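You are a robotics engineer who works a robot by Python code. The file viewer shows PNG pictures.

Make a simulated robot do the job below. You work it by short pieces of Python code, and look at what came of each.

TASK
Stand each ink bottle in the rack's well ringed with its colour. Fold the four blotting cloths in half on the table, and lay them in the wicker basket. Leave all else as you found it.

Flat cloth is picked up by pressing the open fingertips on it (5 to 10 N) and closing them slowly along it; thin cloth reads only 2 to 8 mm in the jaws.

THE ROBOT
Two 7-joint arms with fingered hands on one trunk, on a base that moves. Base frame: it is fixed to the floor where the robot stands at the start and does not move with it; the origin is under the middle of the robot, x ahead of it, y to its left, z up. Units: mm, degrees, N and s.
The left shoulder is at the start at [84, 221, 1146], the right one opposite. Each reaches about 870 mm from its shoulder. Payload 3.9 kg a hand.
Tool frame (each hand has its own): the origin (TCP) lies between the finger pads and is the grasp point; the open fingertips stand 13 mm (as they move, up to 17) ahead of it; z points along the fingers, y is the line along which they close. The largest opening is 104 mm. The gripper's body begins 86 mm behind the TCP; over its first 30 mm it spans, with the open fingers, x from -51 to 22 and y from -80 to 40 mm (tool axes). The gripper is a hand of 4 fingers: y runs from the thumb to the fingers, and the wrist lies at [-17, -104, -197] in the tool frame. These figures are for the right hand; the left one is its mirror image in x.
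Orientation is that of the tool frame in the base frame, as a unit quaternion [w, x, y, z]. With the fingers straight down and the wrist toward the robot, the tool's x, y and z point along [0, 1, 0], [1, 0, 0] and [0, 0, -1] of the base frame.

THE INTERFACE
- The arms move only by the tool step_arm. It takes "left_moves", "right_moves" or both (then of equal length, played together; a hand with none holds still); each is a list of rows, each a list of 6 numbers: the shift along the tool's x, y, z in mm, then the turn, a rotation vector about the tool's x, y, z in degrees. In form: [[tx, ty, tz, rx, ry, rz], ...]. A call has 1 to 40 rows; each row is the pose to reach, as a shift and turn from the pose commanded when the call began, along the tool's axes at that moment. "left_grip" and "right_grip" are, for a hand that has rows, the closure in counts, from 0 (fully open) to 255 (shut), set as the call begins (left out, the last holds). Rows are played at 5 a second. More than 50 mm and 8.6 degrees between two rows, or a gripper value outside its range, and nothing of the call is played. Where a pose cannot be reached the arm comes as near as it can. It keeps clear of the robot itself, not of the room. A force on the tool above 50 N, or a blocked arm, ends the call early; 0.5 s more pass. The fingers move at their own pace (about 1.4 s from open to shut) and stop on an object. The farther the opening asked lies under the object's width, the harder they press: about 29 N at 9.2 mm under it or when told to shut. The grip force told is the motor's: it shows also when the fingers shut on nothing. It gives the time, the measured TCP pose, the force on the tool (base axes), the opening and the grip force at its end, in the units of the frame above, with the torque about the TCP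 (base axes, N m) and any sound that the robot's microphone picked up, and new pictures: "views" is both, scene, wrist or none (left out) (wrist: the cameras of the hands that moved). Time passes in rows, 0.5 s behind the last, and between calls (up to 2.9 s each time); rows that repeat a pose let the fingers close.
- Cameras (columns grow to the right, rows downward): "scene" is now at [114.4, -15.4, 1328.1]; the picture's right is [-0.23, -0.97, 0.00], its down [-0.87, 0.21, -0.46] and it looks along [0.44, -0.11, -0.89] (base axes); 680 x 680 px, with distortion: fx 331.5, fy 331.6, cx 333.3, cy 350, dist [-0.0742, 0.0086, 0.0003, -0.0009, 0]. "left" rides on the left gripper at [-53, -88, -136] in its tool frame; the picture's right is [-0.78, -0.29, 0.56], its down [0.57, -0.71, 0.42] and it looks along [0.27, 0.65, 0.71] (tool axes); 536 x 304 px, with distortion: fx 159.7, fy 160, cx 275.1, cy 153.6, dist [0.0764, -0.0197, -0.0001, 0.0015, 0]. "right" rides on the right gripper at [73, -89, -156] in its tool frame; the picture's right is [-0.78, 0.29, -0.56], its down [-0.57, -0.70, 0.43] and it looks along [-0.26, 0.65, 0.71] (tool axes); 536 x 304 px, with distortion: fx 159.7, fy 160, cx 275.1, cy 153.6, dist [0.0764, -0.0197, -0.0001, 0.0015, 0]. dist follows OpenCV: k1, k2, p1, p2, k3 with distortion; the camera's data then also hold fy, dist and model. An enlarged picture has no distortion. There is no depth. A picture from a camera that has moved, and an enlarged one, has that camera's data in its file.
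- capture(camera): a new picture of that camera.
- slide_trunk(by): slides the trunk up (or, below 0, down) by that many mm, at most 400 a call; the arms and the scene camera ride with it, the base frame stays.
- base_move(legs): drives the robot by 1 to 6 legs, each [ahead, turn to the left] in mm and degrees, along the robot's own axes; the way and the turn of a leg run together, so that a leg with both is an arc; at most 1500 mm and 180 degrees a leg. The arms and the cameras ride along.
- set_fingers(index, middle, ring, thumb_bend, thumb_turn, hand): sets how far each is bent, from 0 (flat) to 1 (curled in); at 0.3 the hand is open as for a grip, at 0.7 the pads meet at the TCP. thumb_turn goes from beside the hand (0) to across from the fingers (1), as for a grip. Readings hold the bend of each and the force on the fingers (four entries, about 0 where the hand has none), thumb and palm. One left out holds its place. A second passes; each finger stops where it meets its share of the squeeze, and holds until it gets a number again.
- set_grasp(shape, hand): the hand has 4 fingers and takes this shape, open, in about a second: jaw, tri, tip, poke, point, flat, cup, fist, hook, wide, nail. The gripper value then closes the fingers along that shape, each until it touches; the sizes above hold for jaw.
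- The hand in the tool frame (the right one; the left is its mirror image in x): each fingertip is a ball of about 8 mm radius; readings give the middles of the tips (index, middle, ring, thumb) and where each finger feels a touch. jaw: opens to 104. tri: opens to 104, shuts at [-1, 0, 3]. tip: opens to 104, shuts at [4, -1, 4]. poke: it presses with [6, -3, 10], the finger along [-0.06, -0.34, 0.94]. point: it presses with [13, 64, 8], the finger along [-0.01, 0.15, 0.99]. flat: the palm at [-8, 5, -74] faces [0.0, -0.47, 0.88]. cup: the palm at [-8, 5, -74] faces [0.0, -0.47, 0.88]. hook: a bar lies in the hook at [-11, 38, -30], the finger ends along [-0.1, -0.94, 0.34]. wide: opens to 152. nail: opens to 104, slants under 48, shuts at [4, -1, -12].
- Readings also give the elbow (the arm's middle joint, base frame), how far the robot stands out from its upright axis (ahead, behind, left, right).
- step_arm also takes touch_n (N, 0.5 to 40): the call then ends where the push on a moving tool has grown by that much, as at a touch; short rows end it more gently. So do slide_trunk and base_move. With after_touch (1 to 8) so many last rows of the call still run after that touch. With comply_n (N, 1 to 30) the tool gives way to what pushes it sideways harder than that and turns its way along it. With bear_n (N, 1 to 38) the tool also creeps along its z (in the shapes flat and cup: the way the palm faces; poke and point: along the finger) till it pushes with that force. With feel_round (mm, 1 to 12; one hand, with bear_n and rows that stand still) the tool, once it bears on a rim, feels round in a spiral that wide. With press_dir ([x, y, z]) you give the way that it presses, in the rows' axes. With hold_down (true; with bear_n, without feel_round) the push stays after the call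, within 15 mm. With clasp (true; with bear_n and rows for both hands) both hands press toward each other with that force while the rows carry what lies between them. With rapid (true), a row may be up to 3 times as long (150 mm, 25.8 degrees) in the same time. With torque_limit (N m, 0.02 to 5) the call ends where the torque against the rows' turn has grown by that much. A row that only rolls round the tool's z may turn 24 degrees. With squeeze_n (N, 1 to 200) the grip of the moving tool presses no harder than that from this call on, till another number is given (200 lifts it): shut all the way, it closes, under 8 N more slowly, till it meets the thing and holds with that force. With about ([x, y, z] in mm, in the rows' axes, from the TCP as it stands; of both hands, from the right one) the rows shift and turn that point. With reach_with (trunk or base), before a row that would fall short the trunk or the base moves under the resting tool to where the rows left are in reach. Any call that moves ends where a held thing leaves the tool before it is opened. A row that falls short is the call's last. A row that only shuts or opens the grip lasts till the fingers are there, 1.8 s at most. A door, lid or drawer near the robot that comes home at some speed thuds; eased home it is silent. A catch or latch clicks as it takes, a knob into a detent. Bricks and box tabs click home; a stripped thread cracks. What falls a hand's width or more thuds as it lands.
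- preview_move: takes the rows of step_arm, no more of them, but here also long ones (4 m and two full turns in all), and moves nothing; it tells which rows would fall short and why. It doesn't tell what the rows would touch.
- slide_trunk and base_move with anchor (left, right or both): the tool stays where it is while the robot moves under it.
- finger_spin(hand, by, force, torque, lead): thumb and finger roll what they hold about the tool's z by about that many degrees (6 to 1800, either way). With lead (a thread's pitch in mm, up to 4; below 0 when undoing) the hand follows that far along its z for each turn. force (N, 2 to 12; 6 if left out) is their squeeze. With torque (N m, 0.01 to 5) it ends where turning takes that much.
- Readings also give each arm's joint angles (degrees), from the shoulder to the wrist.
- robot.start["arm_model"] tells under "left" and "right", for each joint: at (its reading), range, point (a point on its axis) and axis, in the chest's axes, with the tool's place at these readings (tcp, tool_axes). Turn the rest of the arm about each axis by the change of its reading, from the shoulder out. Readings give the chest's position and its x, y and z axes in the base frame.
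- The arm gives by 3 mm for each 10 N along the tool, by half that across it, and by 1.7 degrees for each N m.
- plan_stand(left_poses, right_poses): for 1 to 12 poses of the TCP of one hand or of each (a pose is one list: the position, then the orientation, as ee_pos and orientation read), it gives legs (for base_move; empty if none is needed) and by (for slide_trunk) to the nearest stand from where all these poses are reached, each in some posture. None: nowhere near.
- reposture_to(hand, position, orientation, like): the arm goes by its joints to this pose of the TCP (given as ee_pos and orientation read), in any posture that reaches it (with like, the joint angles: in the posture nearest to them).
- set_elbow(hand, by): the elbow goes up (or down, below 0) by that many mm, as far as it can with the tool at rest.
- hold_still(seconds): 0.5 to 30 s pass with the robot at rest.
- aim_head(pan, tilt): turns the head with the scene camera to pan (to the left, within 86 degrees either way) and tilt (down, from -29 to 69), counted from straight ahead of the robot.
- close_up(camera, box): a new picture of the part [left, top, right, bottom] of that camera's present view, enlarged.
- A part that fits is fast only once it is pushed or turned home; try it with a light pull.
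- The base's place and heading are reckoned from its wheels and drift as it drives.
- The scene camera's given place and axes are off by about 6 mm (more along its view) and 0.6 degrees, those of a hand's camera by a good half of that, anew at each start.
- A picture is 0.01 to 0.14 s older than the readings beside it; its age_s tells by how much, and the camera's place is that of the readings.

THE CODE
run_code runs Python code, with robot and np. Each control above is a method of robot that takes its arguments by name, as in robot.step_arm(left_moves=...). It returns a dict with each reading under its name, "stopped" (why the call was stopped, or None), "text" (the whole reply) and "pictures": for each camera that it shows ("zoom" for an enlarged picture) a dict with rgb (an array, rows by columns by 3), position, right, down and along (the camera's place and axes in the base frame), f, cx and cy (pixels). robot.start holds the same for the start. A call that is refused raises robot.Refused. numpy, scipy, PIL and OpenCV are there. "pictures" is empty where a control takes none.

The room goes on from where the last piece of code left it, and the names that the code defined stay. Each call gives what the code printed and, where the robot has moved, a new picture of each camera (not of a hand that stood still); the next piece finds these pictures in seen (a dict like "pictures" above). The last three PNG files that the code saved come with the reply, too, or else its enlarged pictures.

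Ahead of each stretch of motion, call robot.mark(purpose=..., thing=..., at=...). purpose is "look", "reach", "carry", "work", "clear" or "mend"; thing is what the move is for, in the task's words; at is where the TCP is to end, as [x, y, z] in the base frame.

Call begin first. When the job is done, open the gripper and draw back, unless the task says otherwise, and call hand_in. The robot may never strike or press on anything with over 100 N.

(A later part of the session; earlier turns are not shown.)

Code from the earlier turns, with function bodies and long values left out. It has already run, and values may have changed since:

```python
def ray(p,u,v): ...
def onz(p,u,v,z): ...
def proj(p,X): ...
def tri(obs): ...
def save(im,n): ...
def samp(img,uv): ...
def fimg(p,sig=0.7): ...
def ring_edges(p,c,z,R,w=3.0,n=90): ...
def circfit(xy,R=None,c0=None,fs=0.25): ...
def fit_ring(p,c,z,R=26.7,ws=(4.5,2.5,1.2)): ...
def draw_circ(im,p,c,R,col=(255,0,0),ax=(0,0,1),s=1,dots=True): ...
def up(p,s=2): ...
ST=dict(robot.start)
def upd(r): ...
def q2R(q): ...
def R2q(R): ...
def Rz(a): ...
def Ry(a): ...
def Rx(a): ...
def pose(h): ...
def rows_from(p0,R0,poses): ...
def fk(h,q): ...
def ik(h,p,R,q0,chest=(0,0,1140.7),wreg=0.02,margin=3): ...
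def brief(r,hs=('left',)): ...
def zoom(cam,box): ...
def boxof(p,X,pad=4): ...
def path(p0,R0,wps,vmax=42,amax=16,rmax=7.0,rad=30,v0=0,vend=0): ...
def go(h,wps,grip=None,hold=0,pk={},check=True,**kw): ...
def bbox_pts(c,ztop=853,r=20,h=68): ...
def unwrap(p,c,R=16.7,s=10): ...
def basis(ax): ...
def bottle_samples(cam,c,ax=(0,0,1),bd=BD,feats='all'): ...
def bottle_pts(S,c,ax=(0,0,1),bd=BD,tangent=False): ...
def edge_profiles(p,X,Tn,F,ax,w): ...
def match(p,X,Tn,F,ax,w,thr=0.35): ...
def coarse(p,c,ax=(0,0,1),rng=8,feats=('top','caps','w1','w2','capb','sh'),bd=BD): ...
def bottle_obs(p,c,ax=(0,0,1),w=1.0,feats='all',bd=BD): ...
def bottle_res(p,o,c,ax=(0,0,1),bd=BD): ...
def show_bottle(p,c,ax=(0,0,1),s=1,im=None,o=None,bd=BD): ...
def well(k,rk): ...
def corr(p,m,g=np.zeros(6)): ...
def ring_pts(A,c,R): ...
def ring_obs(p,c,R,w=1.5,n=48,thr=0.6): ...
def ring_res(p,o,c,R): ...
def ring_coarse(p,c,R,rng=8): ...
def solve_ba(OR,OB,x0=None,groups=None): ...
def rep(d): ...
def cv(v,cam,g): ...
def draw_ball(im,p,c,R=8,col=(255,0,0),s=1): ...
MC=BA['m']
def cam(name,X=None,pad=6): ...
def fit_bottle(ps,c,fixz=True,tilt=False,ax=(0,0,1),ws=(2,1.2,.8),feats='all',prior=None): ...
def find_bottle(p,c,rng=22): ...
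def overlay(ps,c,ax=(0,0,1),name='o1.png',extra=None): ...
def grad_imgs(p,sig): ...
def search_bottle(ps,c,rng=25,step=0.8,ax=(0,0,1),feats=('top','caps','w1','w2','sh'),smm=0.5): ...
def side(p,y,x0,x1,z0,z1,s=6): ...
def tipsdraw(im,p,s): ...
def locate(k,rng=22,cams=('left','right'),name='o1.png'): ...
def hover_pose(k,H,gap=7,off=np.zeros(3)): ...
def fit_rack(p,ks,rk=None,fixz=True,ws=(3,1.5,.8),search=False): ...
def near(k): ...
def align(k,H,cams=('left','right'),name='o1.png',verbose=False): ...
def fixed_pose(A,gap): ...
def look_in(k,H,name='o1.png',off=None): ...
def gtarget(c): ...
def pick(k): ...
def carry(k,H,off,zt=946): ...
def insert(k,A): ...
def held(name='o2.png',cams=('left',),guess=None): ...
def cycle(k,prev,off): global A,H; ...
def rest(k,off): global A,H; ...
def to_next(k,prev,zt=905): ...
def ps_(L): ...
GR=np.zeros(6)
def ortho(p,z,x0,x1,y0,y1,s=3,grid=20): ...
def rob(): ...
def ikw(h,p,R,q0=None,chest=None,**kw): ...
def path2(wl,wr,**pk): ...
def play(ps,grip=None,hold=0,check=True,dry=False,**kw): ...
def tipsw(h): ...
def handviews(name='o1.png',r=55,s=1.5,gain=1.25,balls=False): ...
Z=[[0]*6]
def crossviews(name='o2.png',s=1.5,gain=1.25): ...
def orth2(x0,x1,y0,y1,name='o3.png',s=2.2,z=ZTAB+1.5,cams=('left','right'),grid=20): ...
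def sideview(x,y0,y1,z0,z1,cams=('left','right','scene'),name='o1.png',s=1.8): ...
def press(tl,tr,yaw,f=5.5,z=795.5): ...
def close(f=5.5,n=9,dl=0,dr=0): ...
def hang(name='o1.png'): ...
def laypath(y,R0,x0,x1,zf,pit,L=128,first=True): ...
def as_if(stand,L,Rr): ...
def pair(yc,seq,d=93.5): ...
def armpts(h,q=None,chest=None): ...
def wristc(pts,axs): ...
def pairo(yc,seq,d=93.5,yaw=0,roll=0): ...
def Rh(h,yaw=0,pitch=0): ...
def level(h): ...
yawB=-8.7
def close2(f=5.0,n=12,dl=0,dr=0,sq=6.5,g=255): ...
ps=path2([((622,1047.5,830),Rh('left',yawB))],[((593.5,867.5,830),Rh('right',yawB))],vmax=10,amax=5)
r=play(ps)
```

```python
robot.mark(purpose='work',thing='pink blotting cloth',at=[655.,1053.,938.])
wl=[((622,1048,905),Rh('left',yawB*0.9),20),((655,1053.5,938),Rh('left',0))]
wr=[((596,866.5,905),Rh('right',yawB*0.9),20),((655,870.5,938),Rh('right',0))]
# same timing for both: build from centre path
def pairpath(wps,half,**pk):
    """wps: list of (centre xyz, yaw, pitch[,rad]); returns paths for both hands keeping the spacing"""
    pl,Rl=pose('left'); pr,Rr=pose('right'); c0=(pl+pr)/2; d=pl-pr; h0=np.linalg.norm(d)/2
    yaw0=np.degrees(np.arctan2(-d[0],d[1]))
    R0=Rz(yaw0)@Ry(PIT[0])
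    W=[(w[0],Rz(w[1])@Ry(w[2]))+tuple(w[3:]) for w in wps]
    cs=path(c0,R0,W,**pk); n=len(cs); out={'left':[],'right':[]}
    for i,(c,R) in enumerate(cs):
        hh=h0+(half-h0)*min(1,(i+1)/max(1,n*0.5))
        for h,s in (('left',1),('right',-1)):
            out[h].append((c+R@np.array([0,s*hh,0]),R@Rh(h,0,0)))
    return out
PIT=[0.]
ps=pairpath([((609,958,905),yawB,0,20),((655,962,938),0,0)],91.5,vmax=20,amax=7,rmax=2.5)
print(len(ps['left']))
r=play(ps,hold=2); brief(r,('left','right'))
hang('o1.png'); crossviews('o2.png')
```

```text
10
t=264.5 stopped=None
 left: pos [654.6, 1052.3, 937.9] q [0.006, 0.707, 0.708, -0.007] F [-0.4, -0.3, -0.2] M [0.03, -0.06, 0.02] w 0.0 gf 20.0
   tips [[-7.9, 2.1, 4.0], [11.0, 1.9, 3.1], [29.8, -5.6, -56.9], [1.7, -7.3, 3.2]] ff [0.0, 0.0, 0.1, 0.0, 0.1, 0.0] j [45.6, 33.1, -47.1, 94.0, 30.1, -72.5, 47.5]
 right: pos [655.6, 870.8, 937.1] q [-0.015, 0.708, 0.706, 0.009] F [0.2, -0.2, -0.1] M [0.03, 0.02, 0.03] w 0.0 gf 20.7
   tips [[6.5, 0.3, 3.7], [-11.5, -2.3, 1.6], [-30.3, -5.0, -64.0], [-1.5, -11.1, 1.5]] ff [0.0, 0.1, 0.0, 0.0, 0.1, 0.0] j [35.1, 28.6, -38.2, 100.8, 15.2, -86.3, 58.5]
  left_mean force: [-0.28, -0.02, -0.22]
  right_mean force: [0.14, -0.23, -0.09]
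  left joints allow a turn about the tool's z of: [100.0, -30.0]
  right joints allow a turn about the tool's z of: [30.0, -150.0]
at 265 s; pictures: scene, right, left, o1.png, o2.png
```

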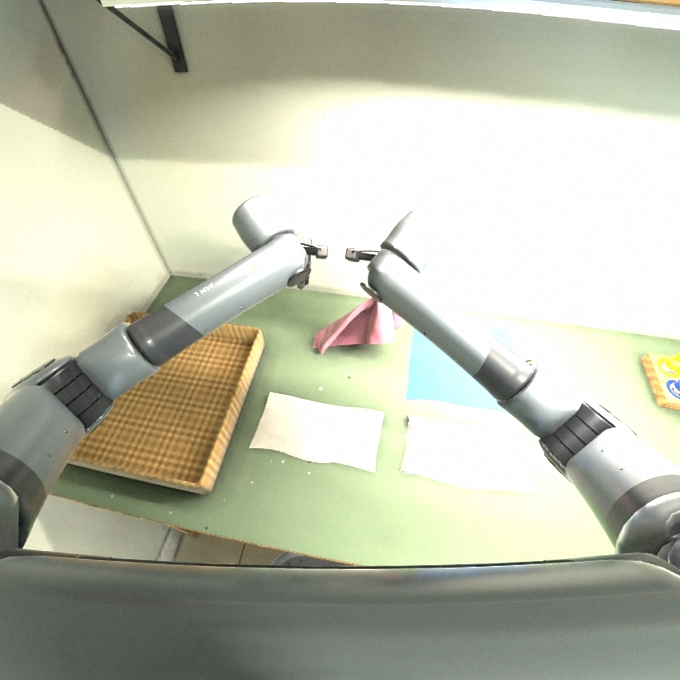

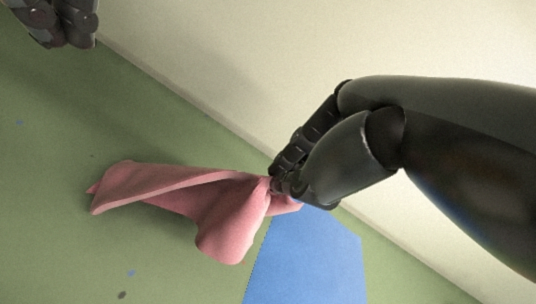

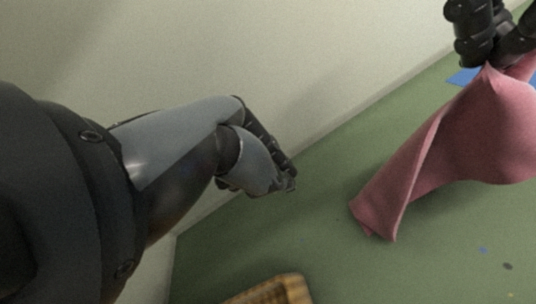

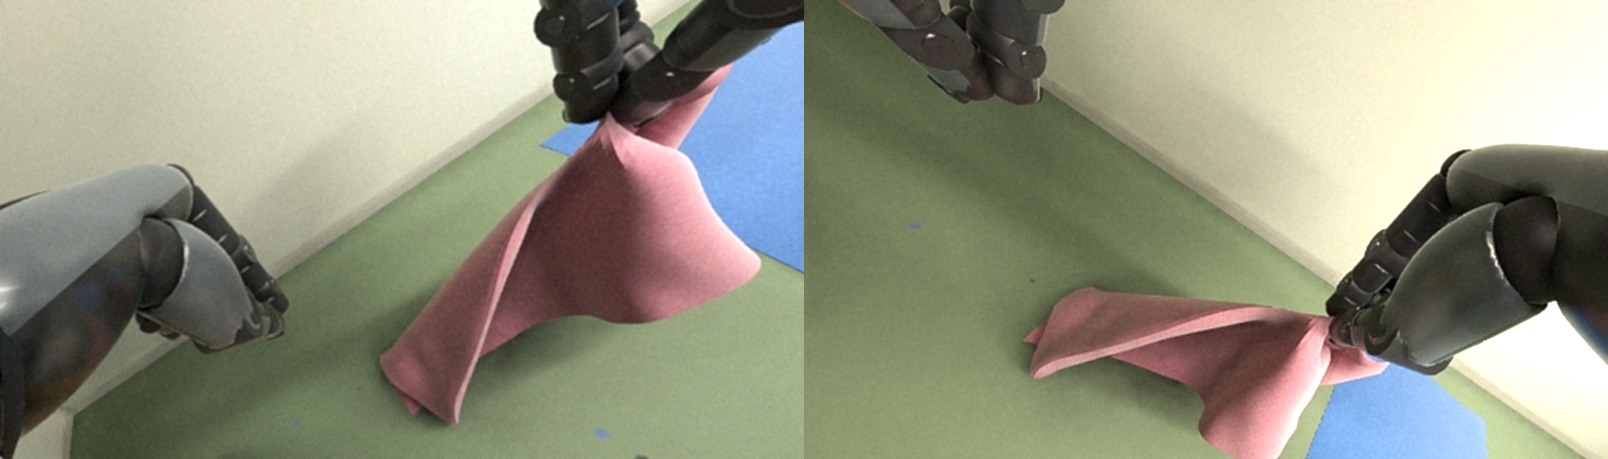

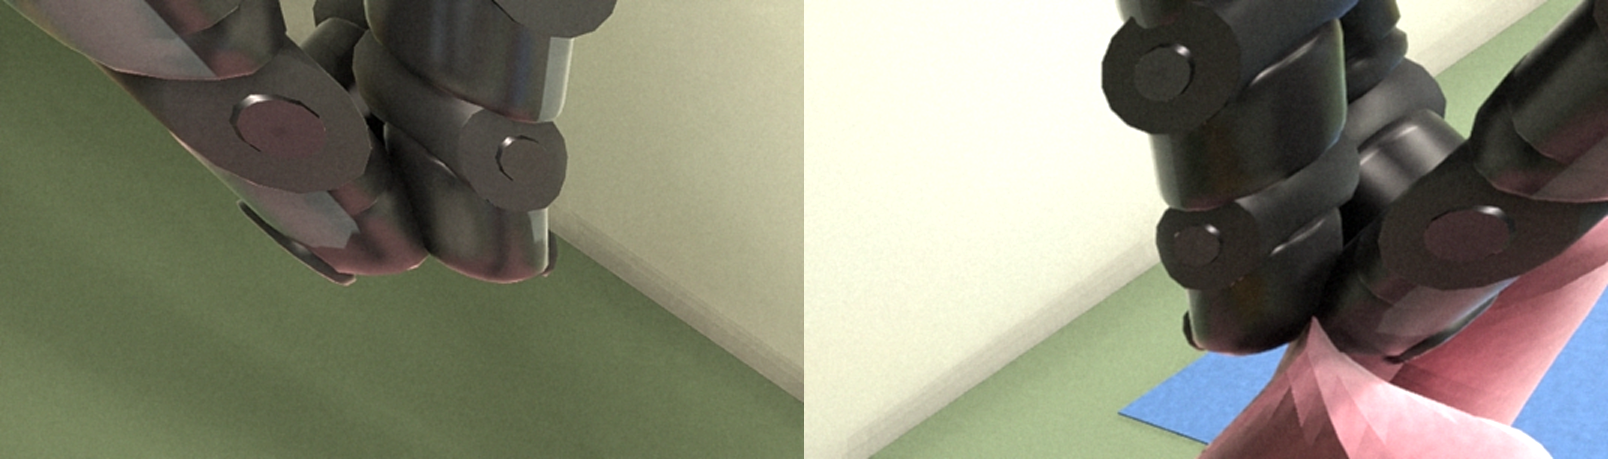

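```python
X=np.array([(x,y,z) for x in (560,740) for y in (780,1060) for z in (780,940)],float)
pS=cam('scene',X,2); pL=cam('left'); pR=cam('right')
zl=zoom('left',[330,30,535,260]); zr=zoom('right',[70,130,330,290])
print(zl['rgb'].shape,zr['rgb'].shape,pS['rgb'].shape)
save(up(pS,1.6),'o1.png'); save(np.clip(up(zl,1.6)*1.3,0,255).astype(np.uint8),'o2.png'); save(np.clip(up(zr,1.6)*1.2,0,255).astype(np.uint8),'o3.png')
```

```text
(306, 536, 3) (306, 536, 3) (680, 680, 3)
at 268 s; pictures: o1.png, o2.png, o3.png
```

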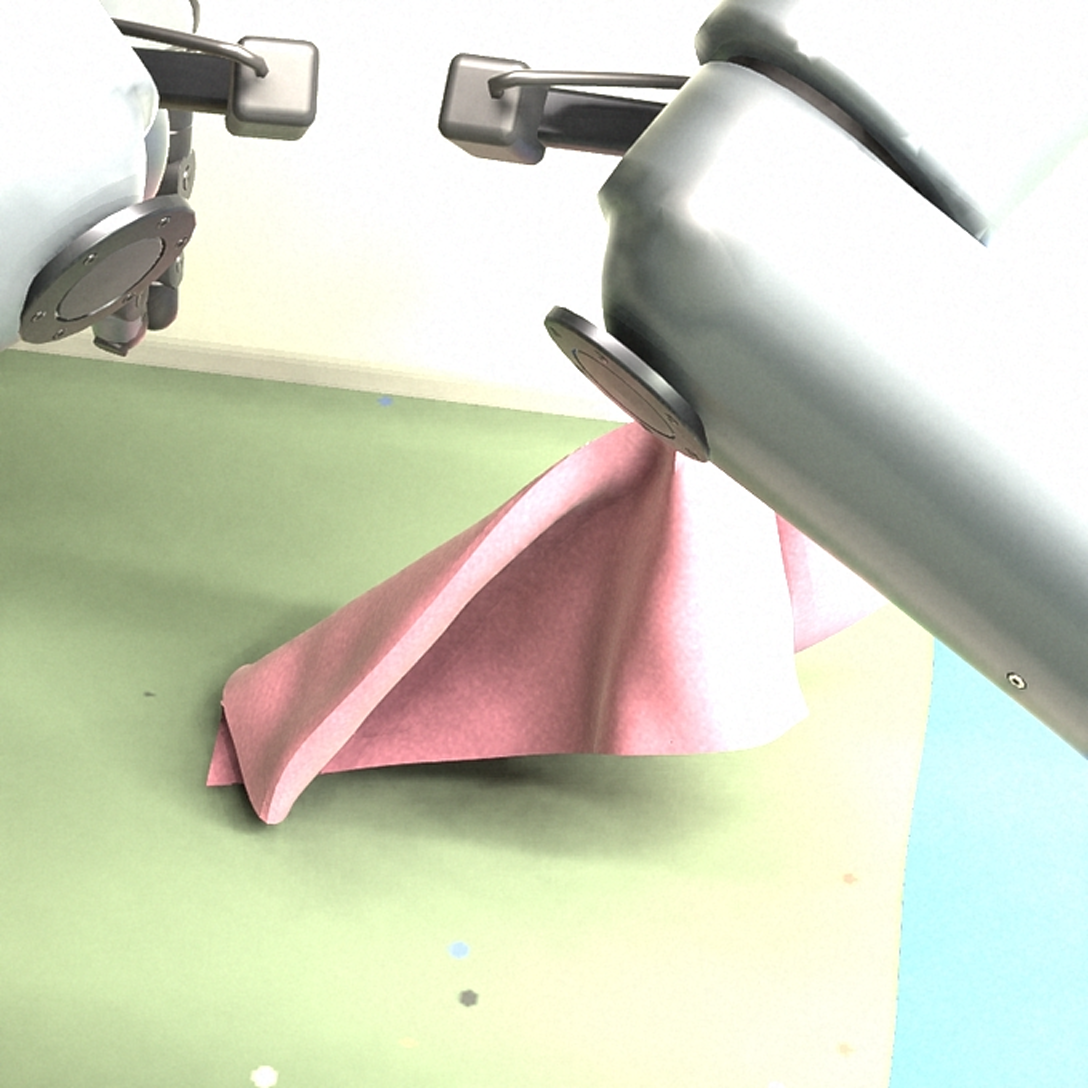

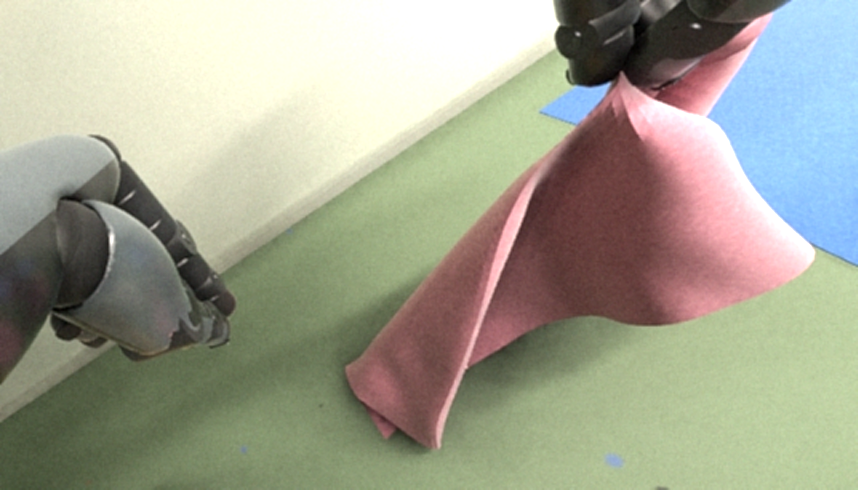

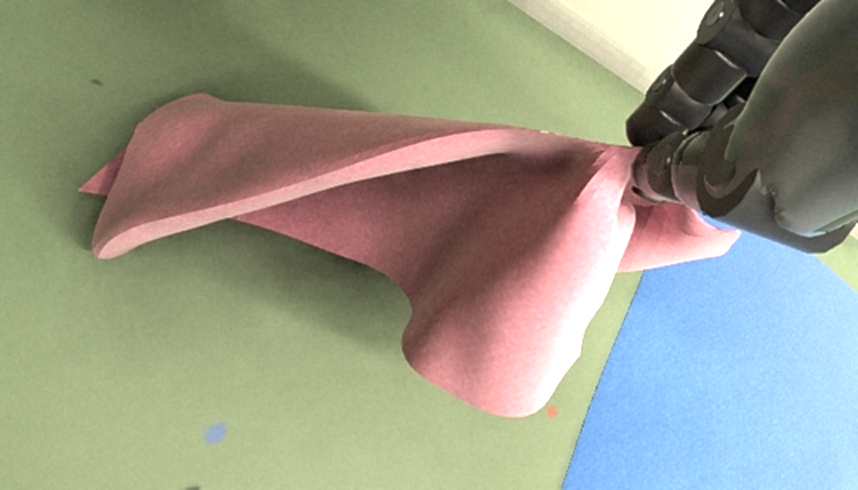

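```python
ZL=corr(zl,MC['left']); ZR=corr(zr,MC['right'],GR)
def T3(s,l,r):
    o=[]
    for p,uv in ((pS,s),(ZL,l),(ZR,r)):
        if uv is not None: o.append((p,(uv[0]+.5)/1.6-.5,(uv[1]+.5)/1.6-.5))
    return tri(o)
print('K',T3((270,822),(436,447),(101,256)))
print('N',T3((207,785),(386,437),(78,190)))
print('T',T3((224,692),(347,372),(140,122)))
print('P',T3(None,(622,74),(640,148)))
print('NR',T3((806,712),(815,255),(582,350)))
# close-ups of the left end
X=np.array([(x,y,z) for x in (570,690) for y in (960,1050) for z in (780,830)],float)
cS=cam('scene',X,0); cL=cam('left',X,0); cR=cam('right',X,0)
save(up(cS,1.5),'o1.png'); save(np.clip(up(cL,2)*1.4,0,255).astype(np.uint8),'o2.png'); save(np.clip(up(cR,2)*1.3,0,255).astype(np.uint8),'o3.png')
print(cS['position'],cL['position'],cR['position'])
```

```text
K (array([ 581.16, 1000.  ,  786.4 ]), [0.7, 1.4, 1.3])
N (array([ 596.78, 1023.66,  780.75]), [0.3, 1.0, 1.2])
T (array([ 632.09, 1023.61,  790.24]), [2.4, 10.4, 8.2])
P (array([649.71, 876.76, 931.28]), [0.2, 0.2])
NR (array([598.73, 840.84, 853.05]), [4.4, 14.3, 11.2])
[ 140.6   892.9  1417.44] [ 566.05 1002.86 1075.71] [ 569.17  925.5  1054.7 ]
at 271 s; pictures: o1.png, o2.png, o3.png
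```

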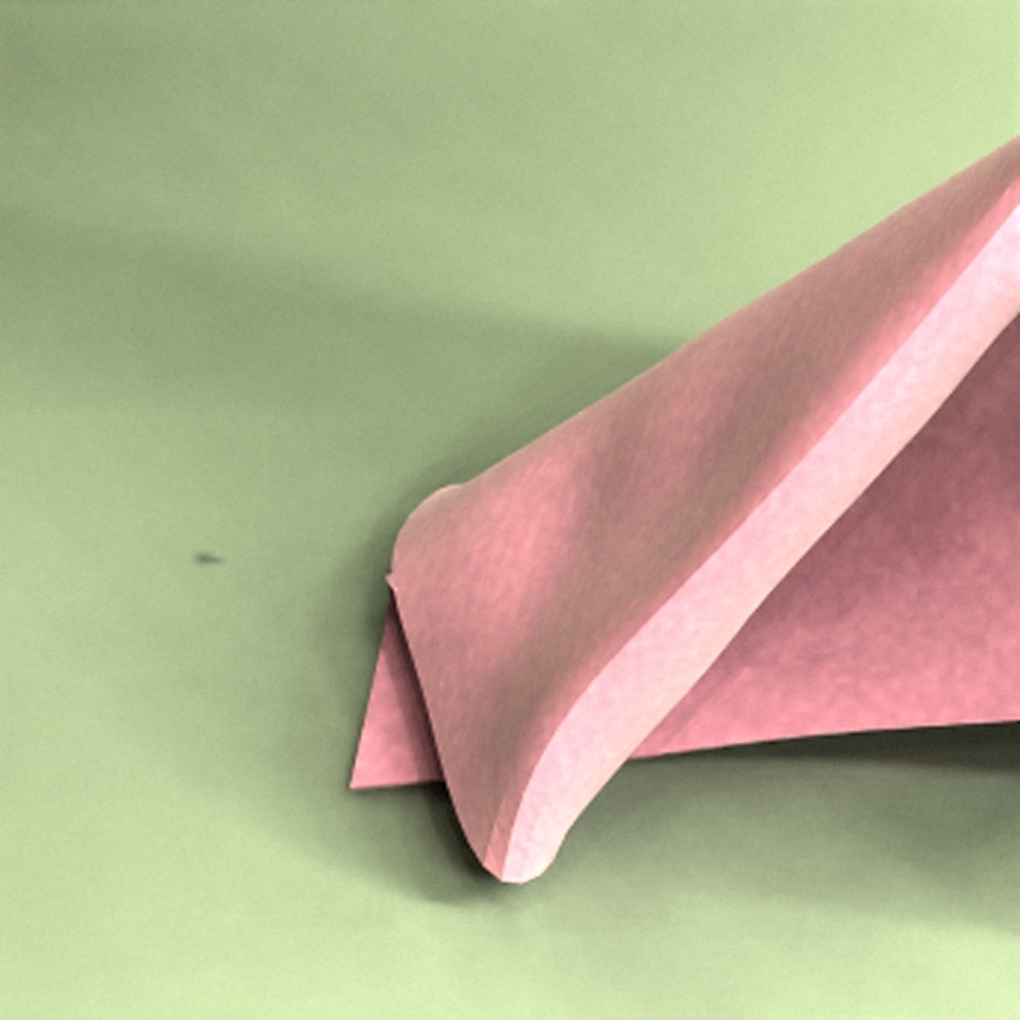

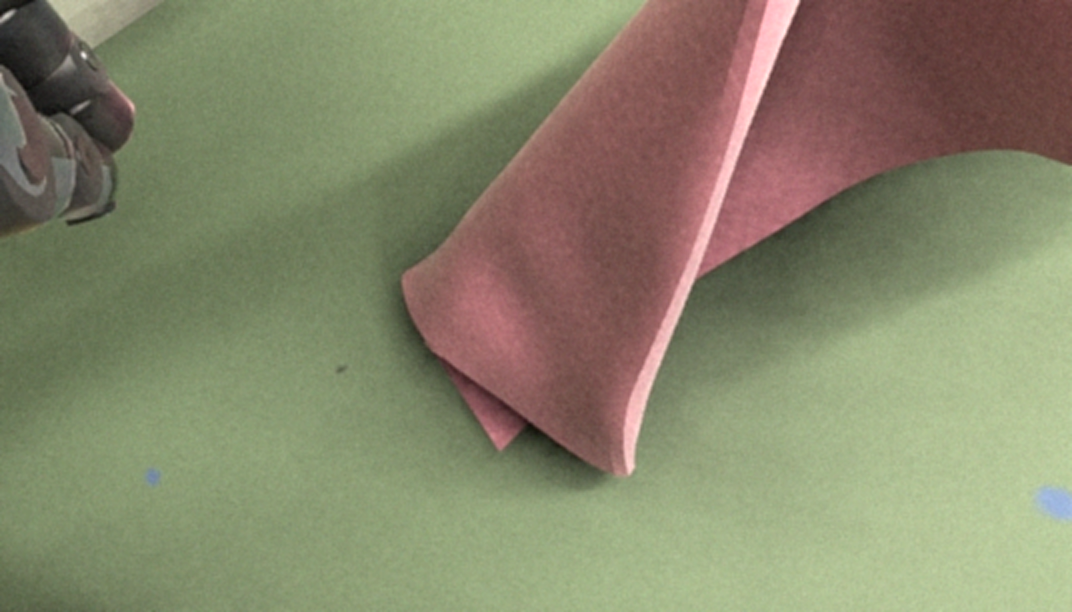

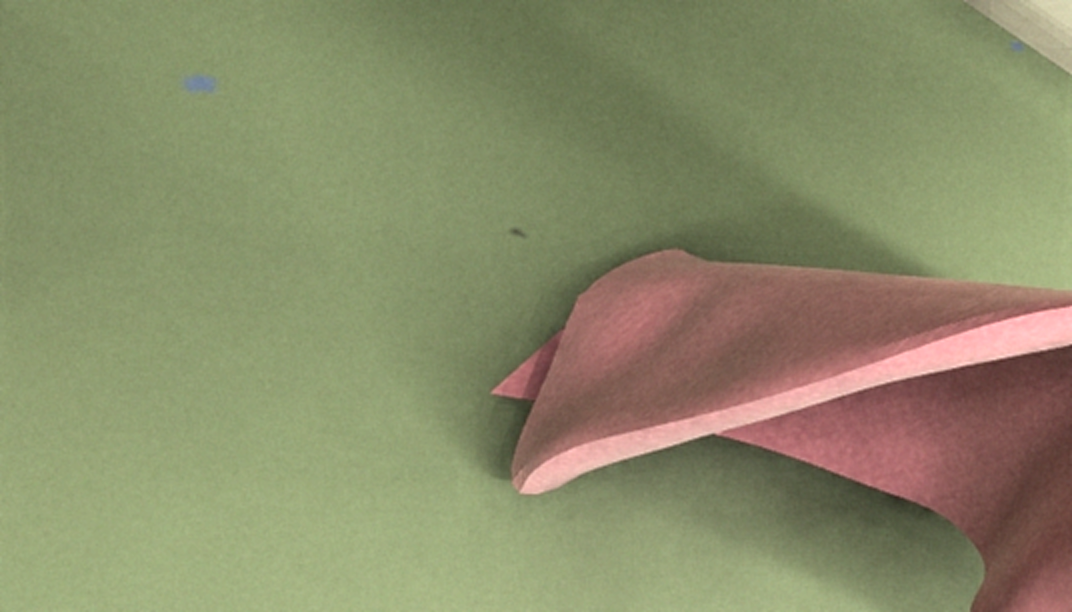

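```python
def curve3(pa,A,sa,pb,B,sb):
    from scipy.interpolate import splprep,splev
    B=np.array(B,float); tck,_=splprep(B.T,s=0,k=min(3,len(B)-1)); Bd=np.array(splev(np.linspace(0,1,600),tck)).T
    out=[]
    for a in A:
        best=None
        for b in Bd:
            X,e=None,None
            o1,d1=ray(pa,(a[0]+.5)/sa-.5,(a[1]+.5)/sa-.5); o2,d2=ray(pb,(b[0]+.5)/sb-.5,(b[1]+.5)/sb-.5)
            n=np.cross(d1,d2); e=abs((o2-o1)@n)/np.linalg.norm(n)
            if best is None or e<best[0]: best=(e,b)
        X,e=tri([(pa,(a[0]+.5)/sa-.5,(a[1]+.5)/sa-.5),(pb,(best[1][0]+.5)/sb-.5,(best[1][1]+.5)/sb-.5)])
        out.append(X); print(a,X.round(1),e)
    return np.array(out)
rS=[(505,880),(520,800),(545,745),(590,675),(680,585),(800,450),(900,330),(1015,205)]
rL=[(624,470),(627,415),(645,360),(685,275),(725,170),(768,10)]
rR=[(521,490),(535,468),(570,447),(690,418),(800,388),(900,355),(1000,322),(1070,308)]
C1=curve3(cS,rS,1.5,cR,rR,2); print(); C2=curve3(cS,rS,1.5,cL,rL,2)
print(tri([(cS,390/1.5,580/1.5),(cL,428/2,345/2),(cR,578/2,297/2)]))
print(tri([(cS,455/1.5,485/1.5),(cL,404/2,278/2),(cR,678/2,250/2)]))
# near edge
eS=[(352,788),(640,757),(800,738),(1015,720)]
eR=[(491,393),(530,400),(720,434),(830,470),(930,508),(975,560),(980,600)]
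curve3(cS,eS,1.5,cR,eR,2)
```

```text
(505, 880) [ 595.9 1003.5  765.5] [0.0, 0.0]
(520, 800) [586.  998.3 797.8] [0.3, 0.3]
(545, 745) [585.1 994.4 811.6] [0.3, 0.3]
(590, 675) [588.5 989.3 823.2] [0.0, 0.0]
(680, 585) [596.4 979.1 833.7] [0.0, 0.0]
(800, 450) [602.4 965.  855.7] [0.0, 0.0]
(900, 330) [608.9 954.  872.7] [0.0, 0.0]
(1015, 205) [619.5 942.1 885.7] [0.0, 0.0]

(505, 880) [ 582.7 1000.4  784.4] [0.0, 0.0]
(520, 800) [584.9 998.3 799.5] [0.0, 0.0]
(545, 745) [587.8 995.3 808.1] [0.0, 0.0]
(590, 675) [591.9 990.  818.6] [0.0, 0.0]
(680, 585) [598.5 979.5 831. ] [0.0, 0.0]
(800, 450) [605.8 965.6 851.5] [0.0, 0.0]
(900, 330) [612.8 954.6 868.1] [0.0, 0.0]
(1015, 205) [622.3 942.4 882.5] [0.0, 0.0]
(array([ 623.99, 1024.29,  790.46]), [0.5, 1.7, 1.9])
(array([ 647.05, 1020.  ,  782.97]), [0.8, 1.3, 1.2])
(352, 788) [ 595.6 1023.2  781.7] [0.5, 0.5]
(640, 757) [606.7 986.8 782.6] [0.0, 0.0]
(800, 738) [609.9 965.9 787.2] [0.0, 0.0]
(1015, 720) [612.8 937.8 793.5] [0.1, 0.1]
at 271 s; pictures: none, as the robot has not moved
```

```python
robot.mark(purpose='mend',thing='pink blotting cloth',at=[560.,807.,872.])
wr=[((606,830,914),Rh('right',-4,-6),40),((560,807,872),Rh('right',-7,-12))]
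wl=[((610,1010,900),Rh('left',-5,0))]
ps=path2(wl,wr,vmax=16,amax=6,rmax=3)
print(len(ps['left']),play(ps,dry=True))
a={h+'_moves':rows_from(*pose(h),list(v)) for h,v in ps.items()}
r=upd(robot.step_arm(**a,left_grip=205)); brief(r,('left','right'))
X=np.array([(x,y,z) for x in (520,720) for y in (760,1050) for z in (780,870)],float)
pS=cam('scene',X,2); save(up(pS,1.6),'o1.png')
orth2(480,740,760,1080,'o3.png',s=2.6)
```

```text
11 every row is in reach
left fingertips at the last pose, as now bent (base frame): [[611.0, 1003.0, 897.0], [613.0, 1021.0, 897.0], [607.0, 1042.0, 959.0], [603.0, 1013.0, 897.0]]
right fingertips at the last pose, as now bent (base frame): [[561.0, 813.0, 870.0], [556.0, 795.0, 870.0], [538.0, 777.0, 934.0], [549.0, 807.0, 869.0]]
t=273.4 stopped=None
 left: pos [610.1, 1010.4, 900.2] q [0.003, 0.737, 0.676, -0.009] F [-0.2, 0.2, -0.1] M [-0.03, -0.02, 0.0] w 18.3 gf 0.0
   tips [[-7.5, 18.2, 4.4], [10.7, 18.2, 4.2], [30.4, -7.2, -54.2], [0.4, -18.6, 2.7]] ff [0.1, 0.1, 0.0, 0.0, 0.0, 0.0] j [40.4, 32.9, -51.9, 100.6, 25.6, -71.0, 49.7]
 right: pos [558.9, 806.4, 872.8] q [0.067, 0.745, 0.659, 0.075] F [0.3, -0.3, 0.0] M [0.04, 0.04, 0.05] w 0.0 gf 20.0
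   tips [[6.5, 0.3, 3.7], [-11.5, -2.3, 1.6], [-30.3, -5.0, -64.0], [-1.5, -11.1, 1.5]] ff [0.1, 0.1, 0.1, 0.0, 0.1, 0.1] j [9.8, 38.1, -44.9, 119.3, -12.5, -79.6, 74.3]
  left joints allow a turn about the tool's z of: [120.0, -80.0]
  right joints allow a turn about the tool's z of: [60.0, -230.0]
at 274 s; pictures: scene, right, left, o1.png, o3.png
```

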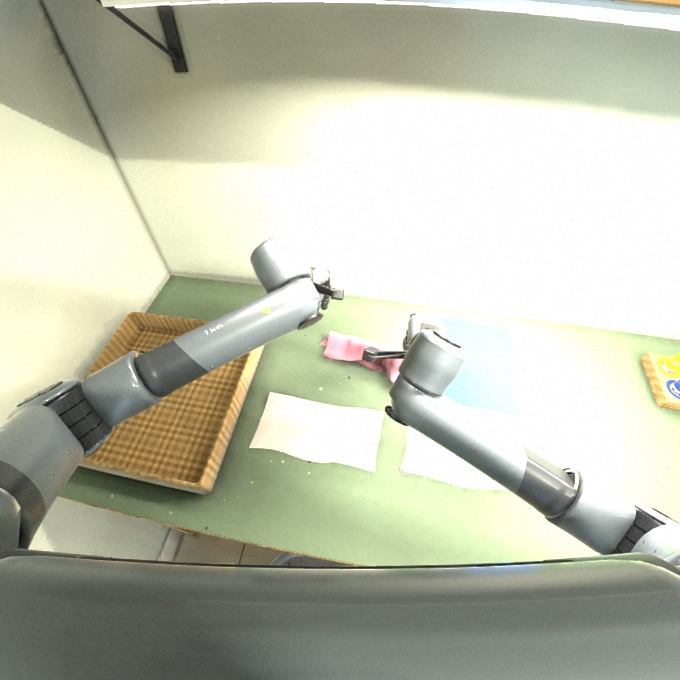

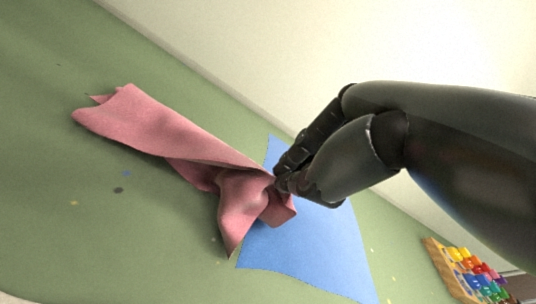

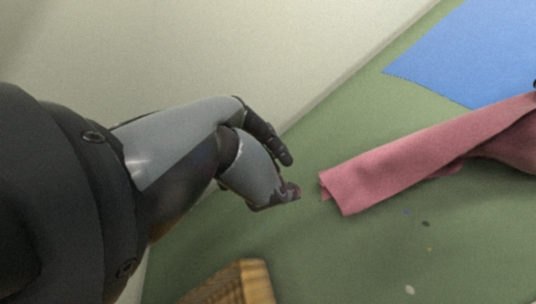

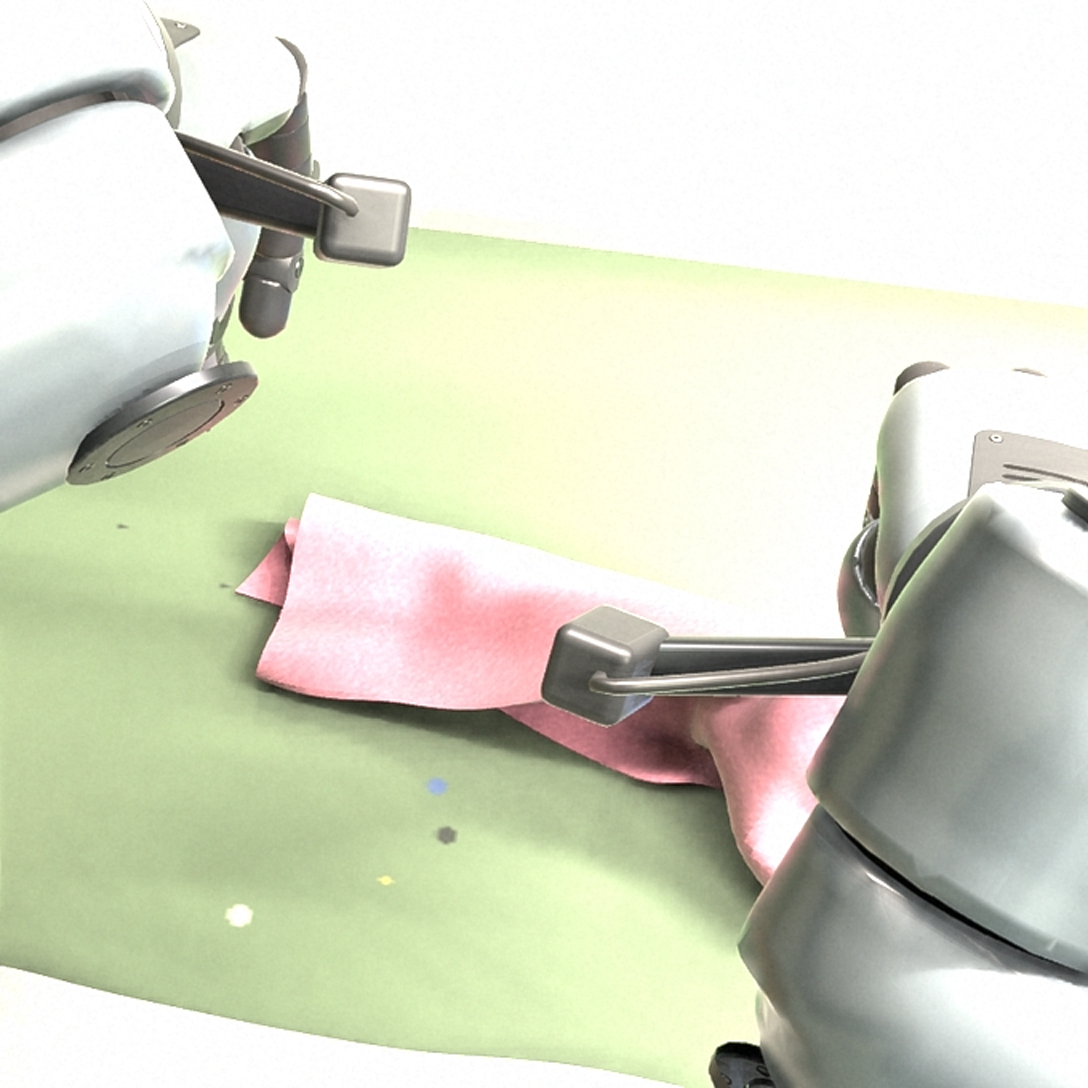

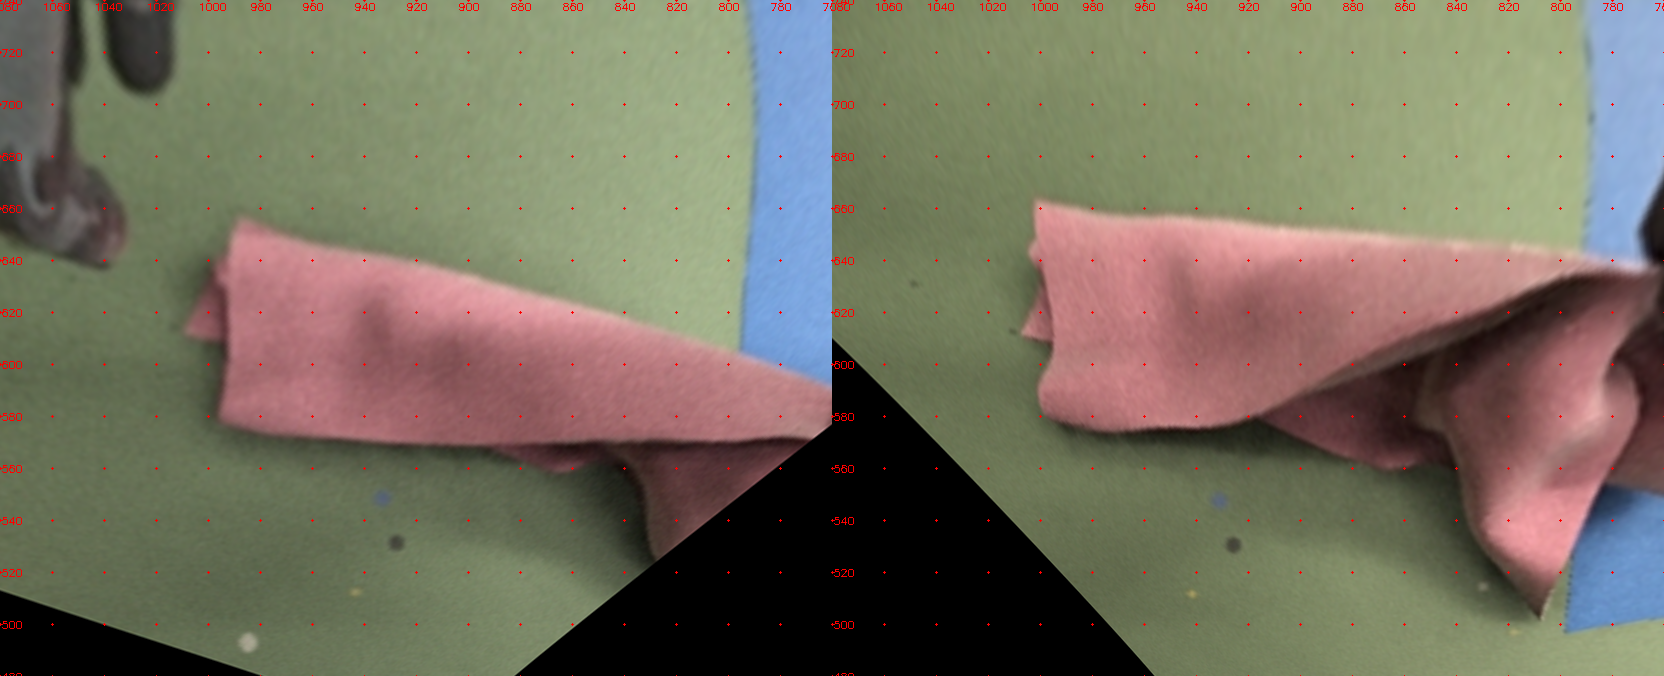

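```python
X=np.array([(x,y,z) for x in (555,665) for y in (920,1020) for z in (780,810)],float)
cS=cam('scene',X,0); cL=cam('left',X,0); cR=cam('right',X,0)
save(np.clip(up(cS,1.5).astype(float)**2/255,0,255).astype(np.uint8),'o1.png'); save(np.clip(up(cL,2)*1.4,0,255).astype(np.uint8),'o2.png'); save(np.clip(up(cR,2)*1.3,0,255).astype(np.uint8),'o3.png')
print(cS['position'],cL['position'],cR['position'])
```

```text
[ 140.6   892.9  1417.54] [ 518.2   968.45 1038.31] [453.8  880.54 969.66]
at 274 s; pictures: o1.png, o2.png, o3.png
```

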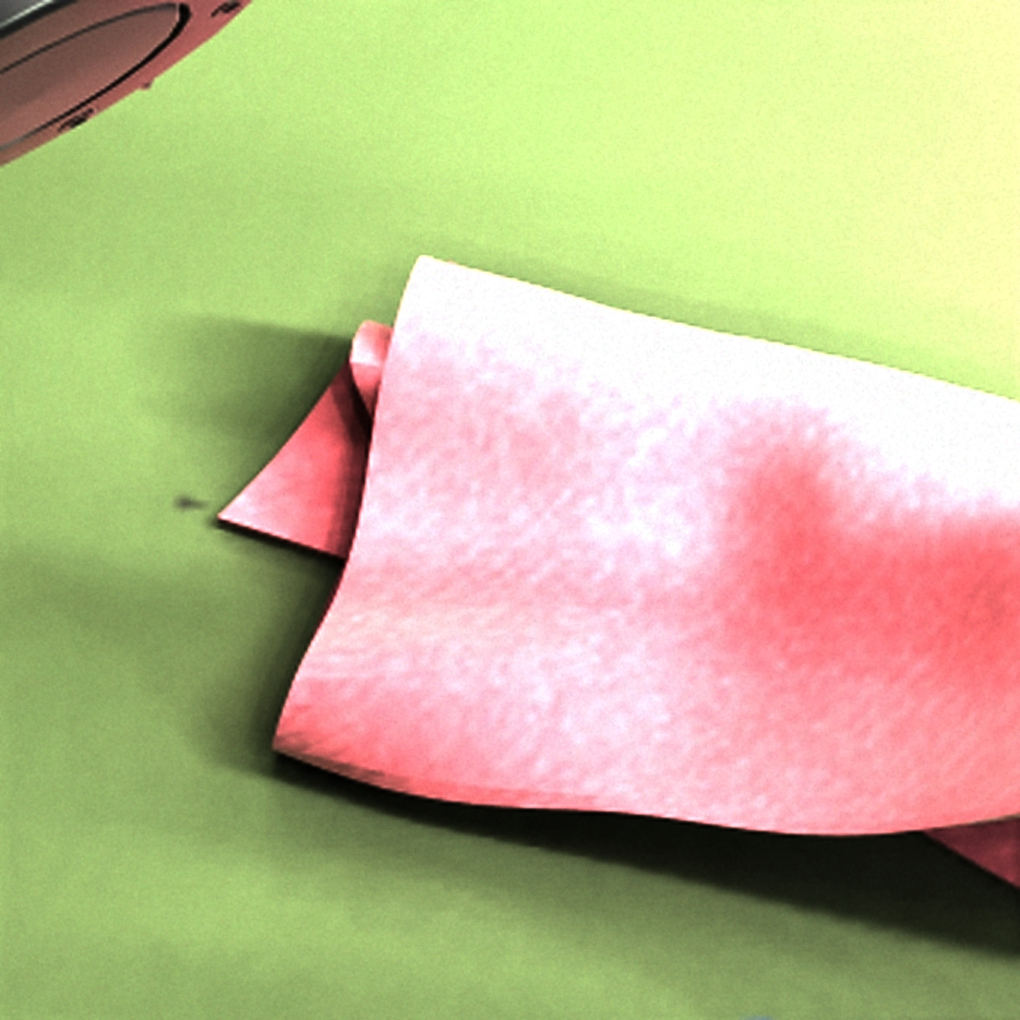

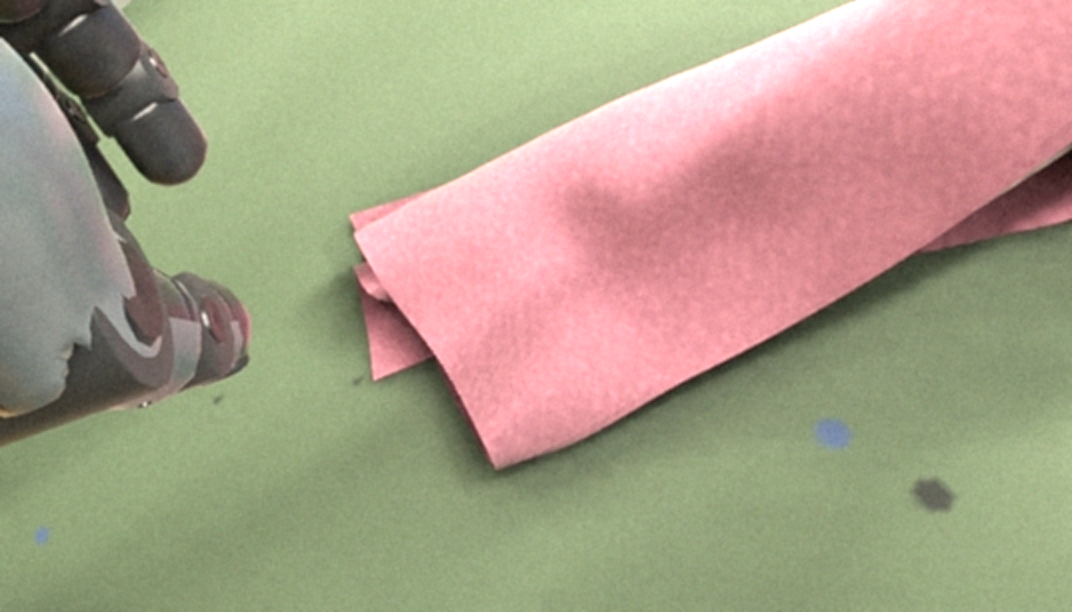

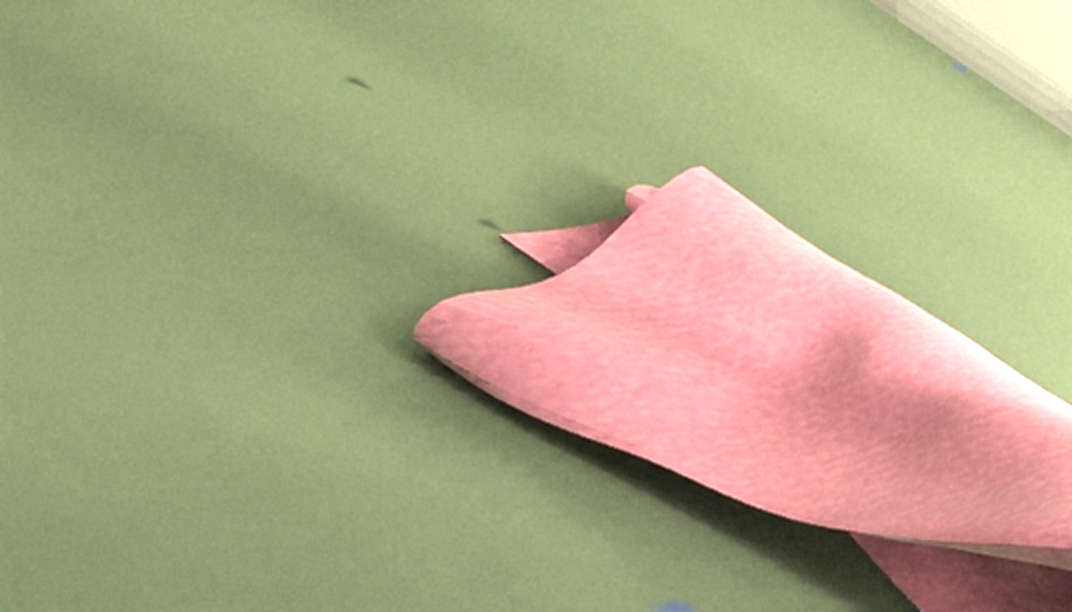

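```python
print('K',tri([(cS,274/1.5,748/1.5),(cL,497/2,468/2),(cR,414/2,335/2)]))
print('N',tri([(cS,218/1.5,519/1.5),(cL,373/2,379/2),(cR,499/2,235/2)]))
print('T2',tri([(cS,422/1.5,256/1.5),(cL,355/2,235/2),(cR,698/2,167/2)]))
print('F?',onz(cL,350/2,215/2,781))
rS=[(274,748),(380,785),(480,805),(620,813),(780,832),(920,830)]
rL=[(497,468),(570,446),(650,400),(800,320),(920,250),(1060,152)]
curve3(cS,rS,1.5,cL,rL,2)
```

```text
K (array([575.86, 994.64, 784.73]), [0.5, 0.3, 0.8])
N (array([ 612.67, 1009.08,  777.98]), [0.1, 0.6, 0.5])
T2 (array([638.97, 988.11, 801.2 ]), [0.4, 0.4, 0.2])
F? [655.09 987.84 781.  ]
(274, 748) [575.9 994.9 783.9] [0.0, 0.0]
(380, 785) [571.7 981.2 785.5] [0.0, 0.0]
(480, 805) [570.6 969.1 785.8] [0.0, 0.0]
(620, 813) [569.3 952.1 790.1] [0.0, 0.0]
(780, 832) [567.2 933.1 793.8] [0.0, 0.0]
(920, 830) [564.4 916.8 802.3] [0.0, 0.0]
at 274 s; pictures: none, as the robot has not moved
```

```python
robot.mark(purpose='mend',thing='pink blotting cloth',at=[575.5,967.,793.])
RL=Rh('left',-6)
ps={'left':path(*pose('left'),[((575.5,967,835),RL,25),((575.5,967,800),RL)],vmax=24,amax=8)}
r=play(ps,grip=210)
r=upd(robot.step_arm(left_moves=Z*5,bear_n=4)); brief(r,('left','right')); print(level('left'))
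def lviews(name='o1.png',h='left',r=45,gain=1.3):
    p0,_=pose(h); X=np.array([p0+[a*r,b*r,c] for a in(-1,1) for b in(-1,1) for c in (-14,10)])
    ims=[np.clip(up(cam(c,X,0),1.6)*gain,0,255).astype(np.uint8) for c in ('left','right')]
    save(np.hstack(ims),name)
lviews()
```

```text
t=277.1 stopped=None
 left: pos [575.3, 966.4, 792.5] q [0.007, 0.742, 0.67, -0.012] F [-0.3, -0.2, 1.9] M [0.02, -0.06, 0.02] w 17.0 gf 0.1
   tips [[-8.6, 17.3, 3.8], [11.0, 17.0, 3.7], [30.4, -7.2, -54.2], [-0.7, -18.1, 3.2]] ff [0.0, 0.0, 0.0, 0.1, 0.1, 0.1] j [33.2, 26.8, -61.0, 92.8, 12.8, -60.9, 56.4]
 right: pos [559.2, 806.5, 872.9] q [0.067, 0.745, 0.659, 0.075] F [0.4, 0.0, -0.2] M [0.03, 0.04, 0.04] w 0.0 gf 20.0
   tips [[6.5, 0.3, 3.7], [-11.5, -2.3, 1.6], [-30.3, -5.0, -64.0], [-1.5, -11.1, 1.5]] ff [0.0, 0.0, 0.1, 0.1, 0.0, 0.1] j [9.9, 38.0, -44.9, 119.2, -12.5, -79.5, 74.2]
  left_mean force: [-0.21, -0.13, 0.44]
  right_mean force: [0.34, -0.12, -0.07]
  left joints allow a turn about the tool's z of: [120.0, -30.0]
33.5
at 277 s; pictures: scene, left, o1.png
```

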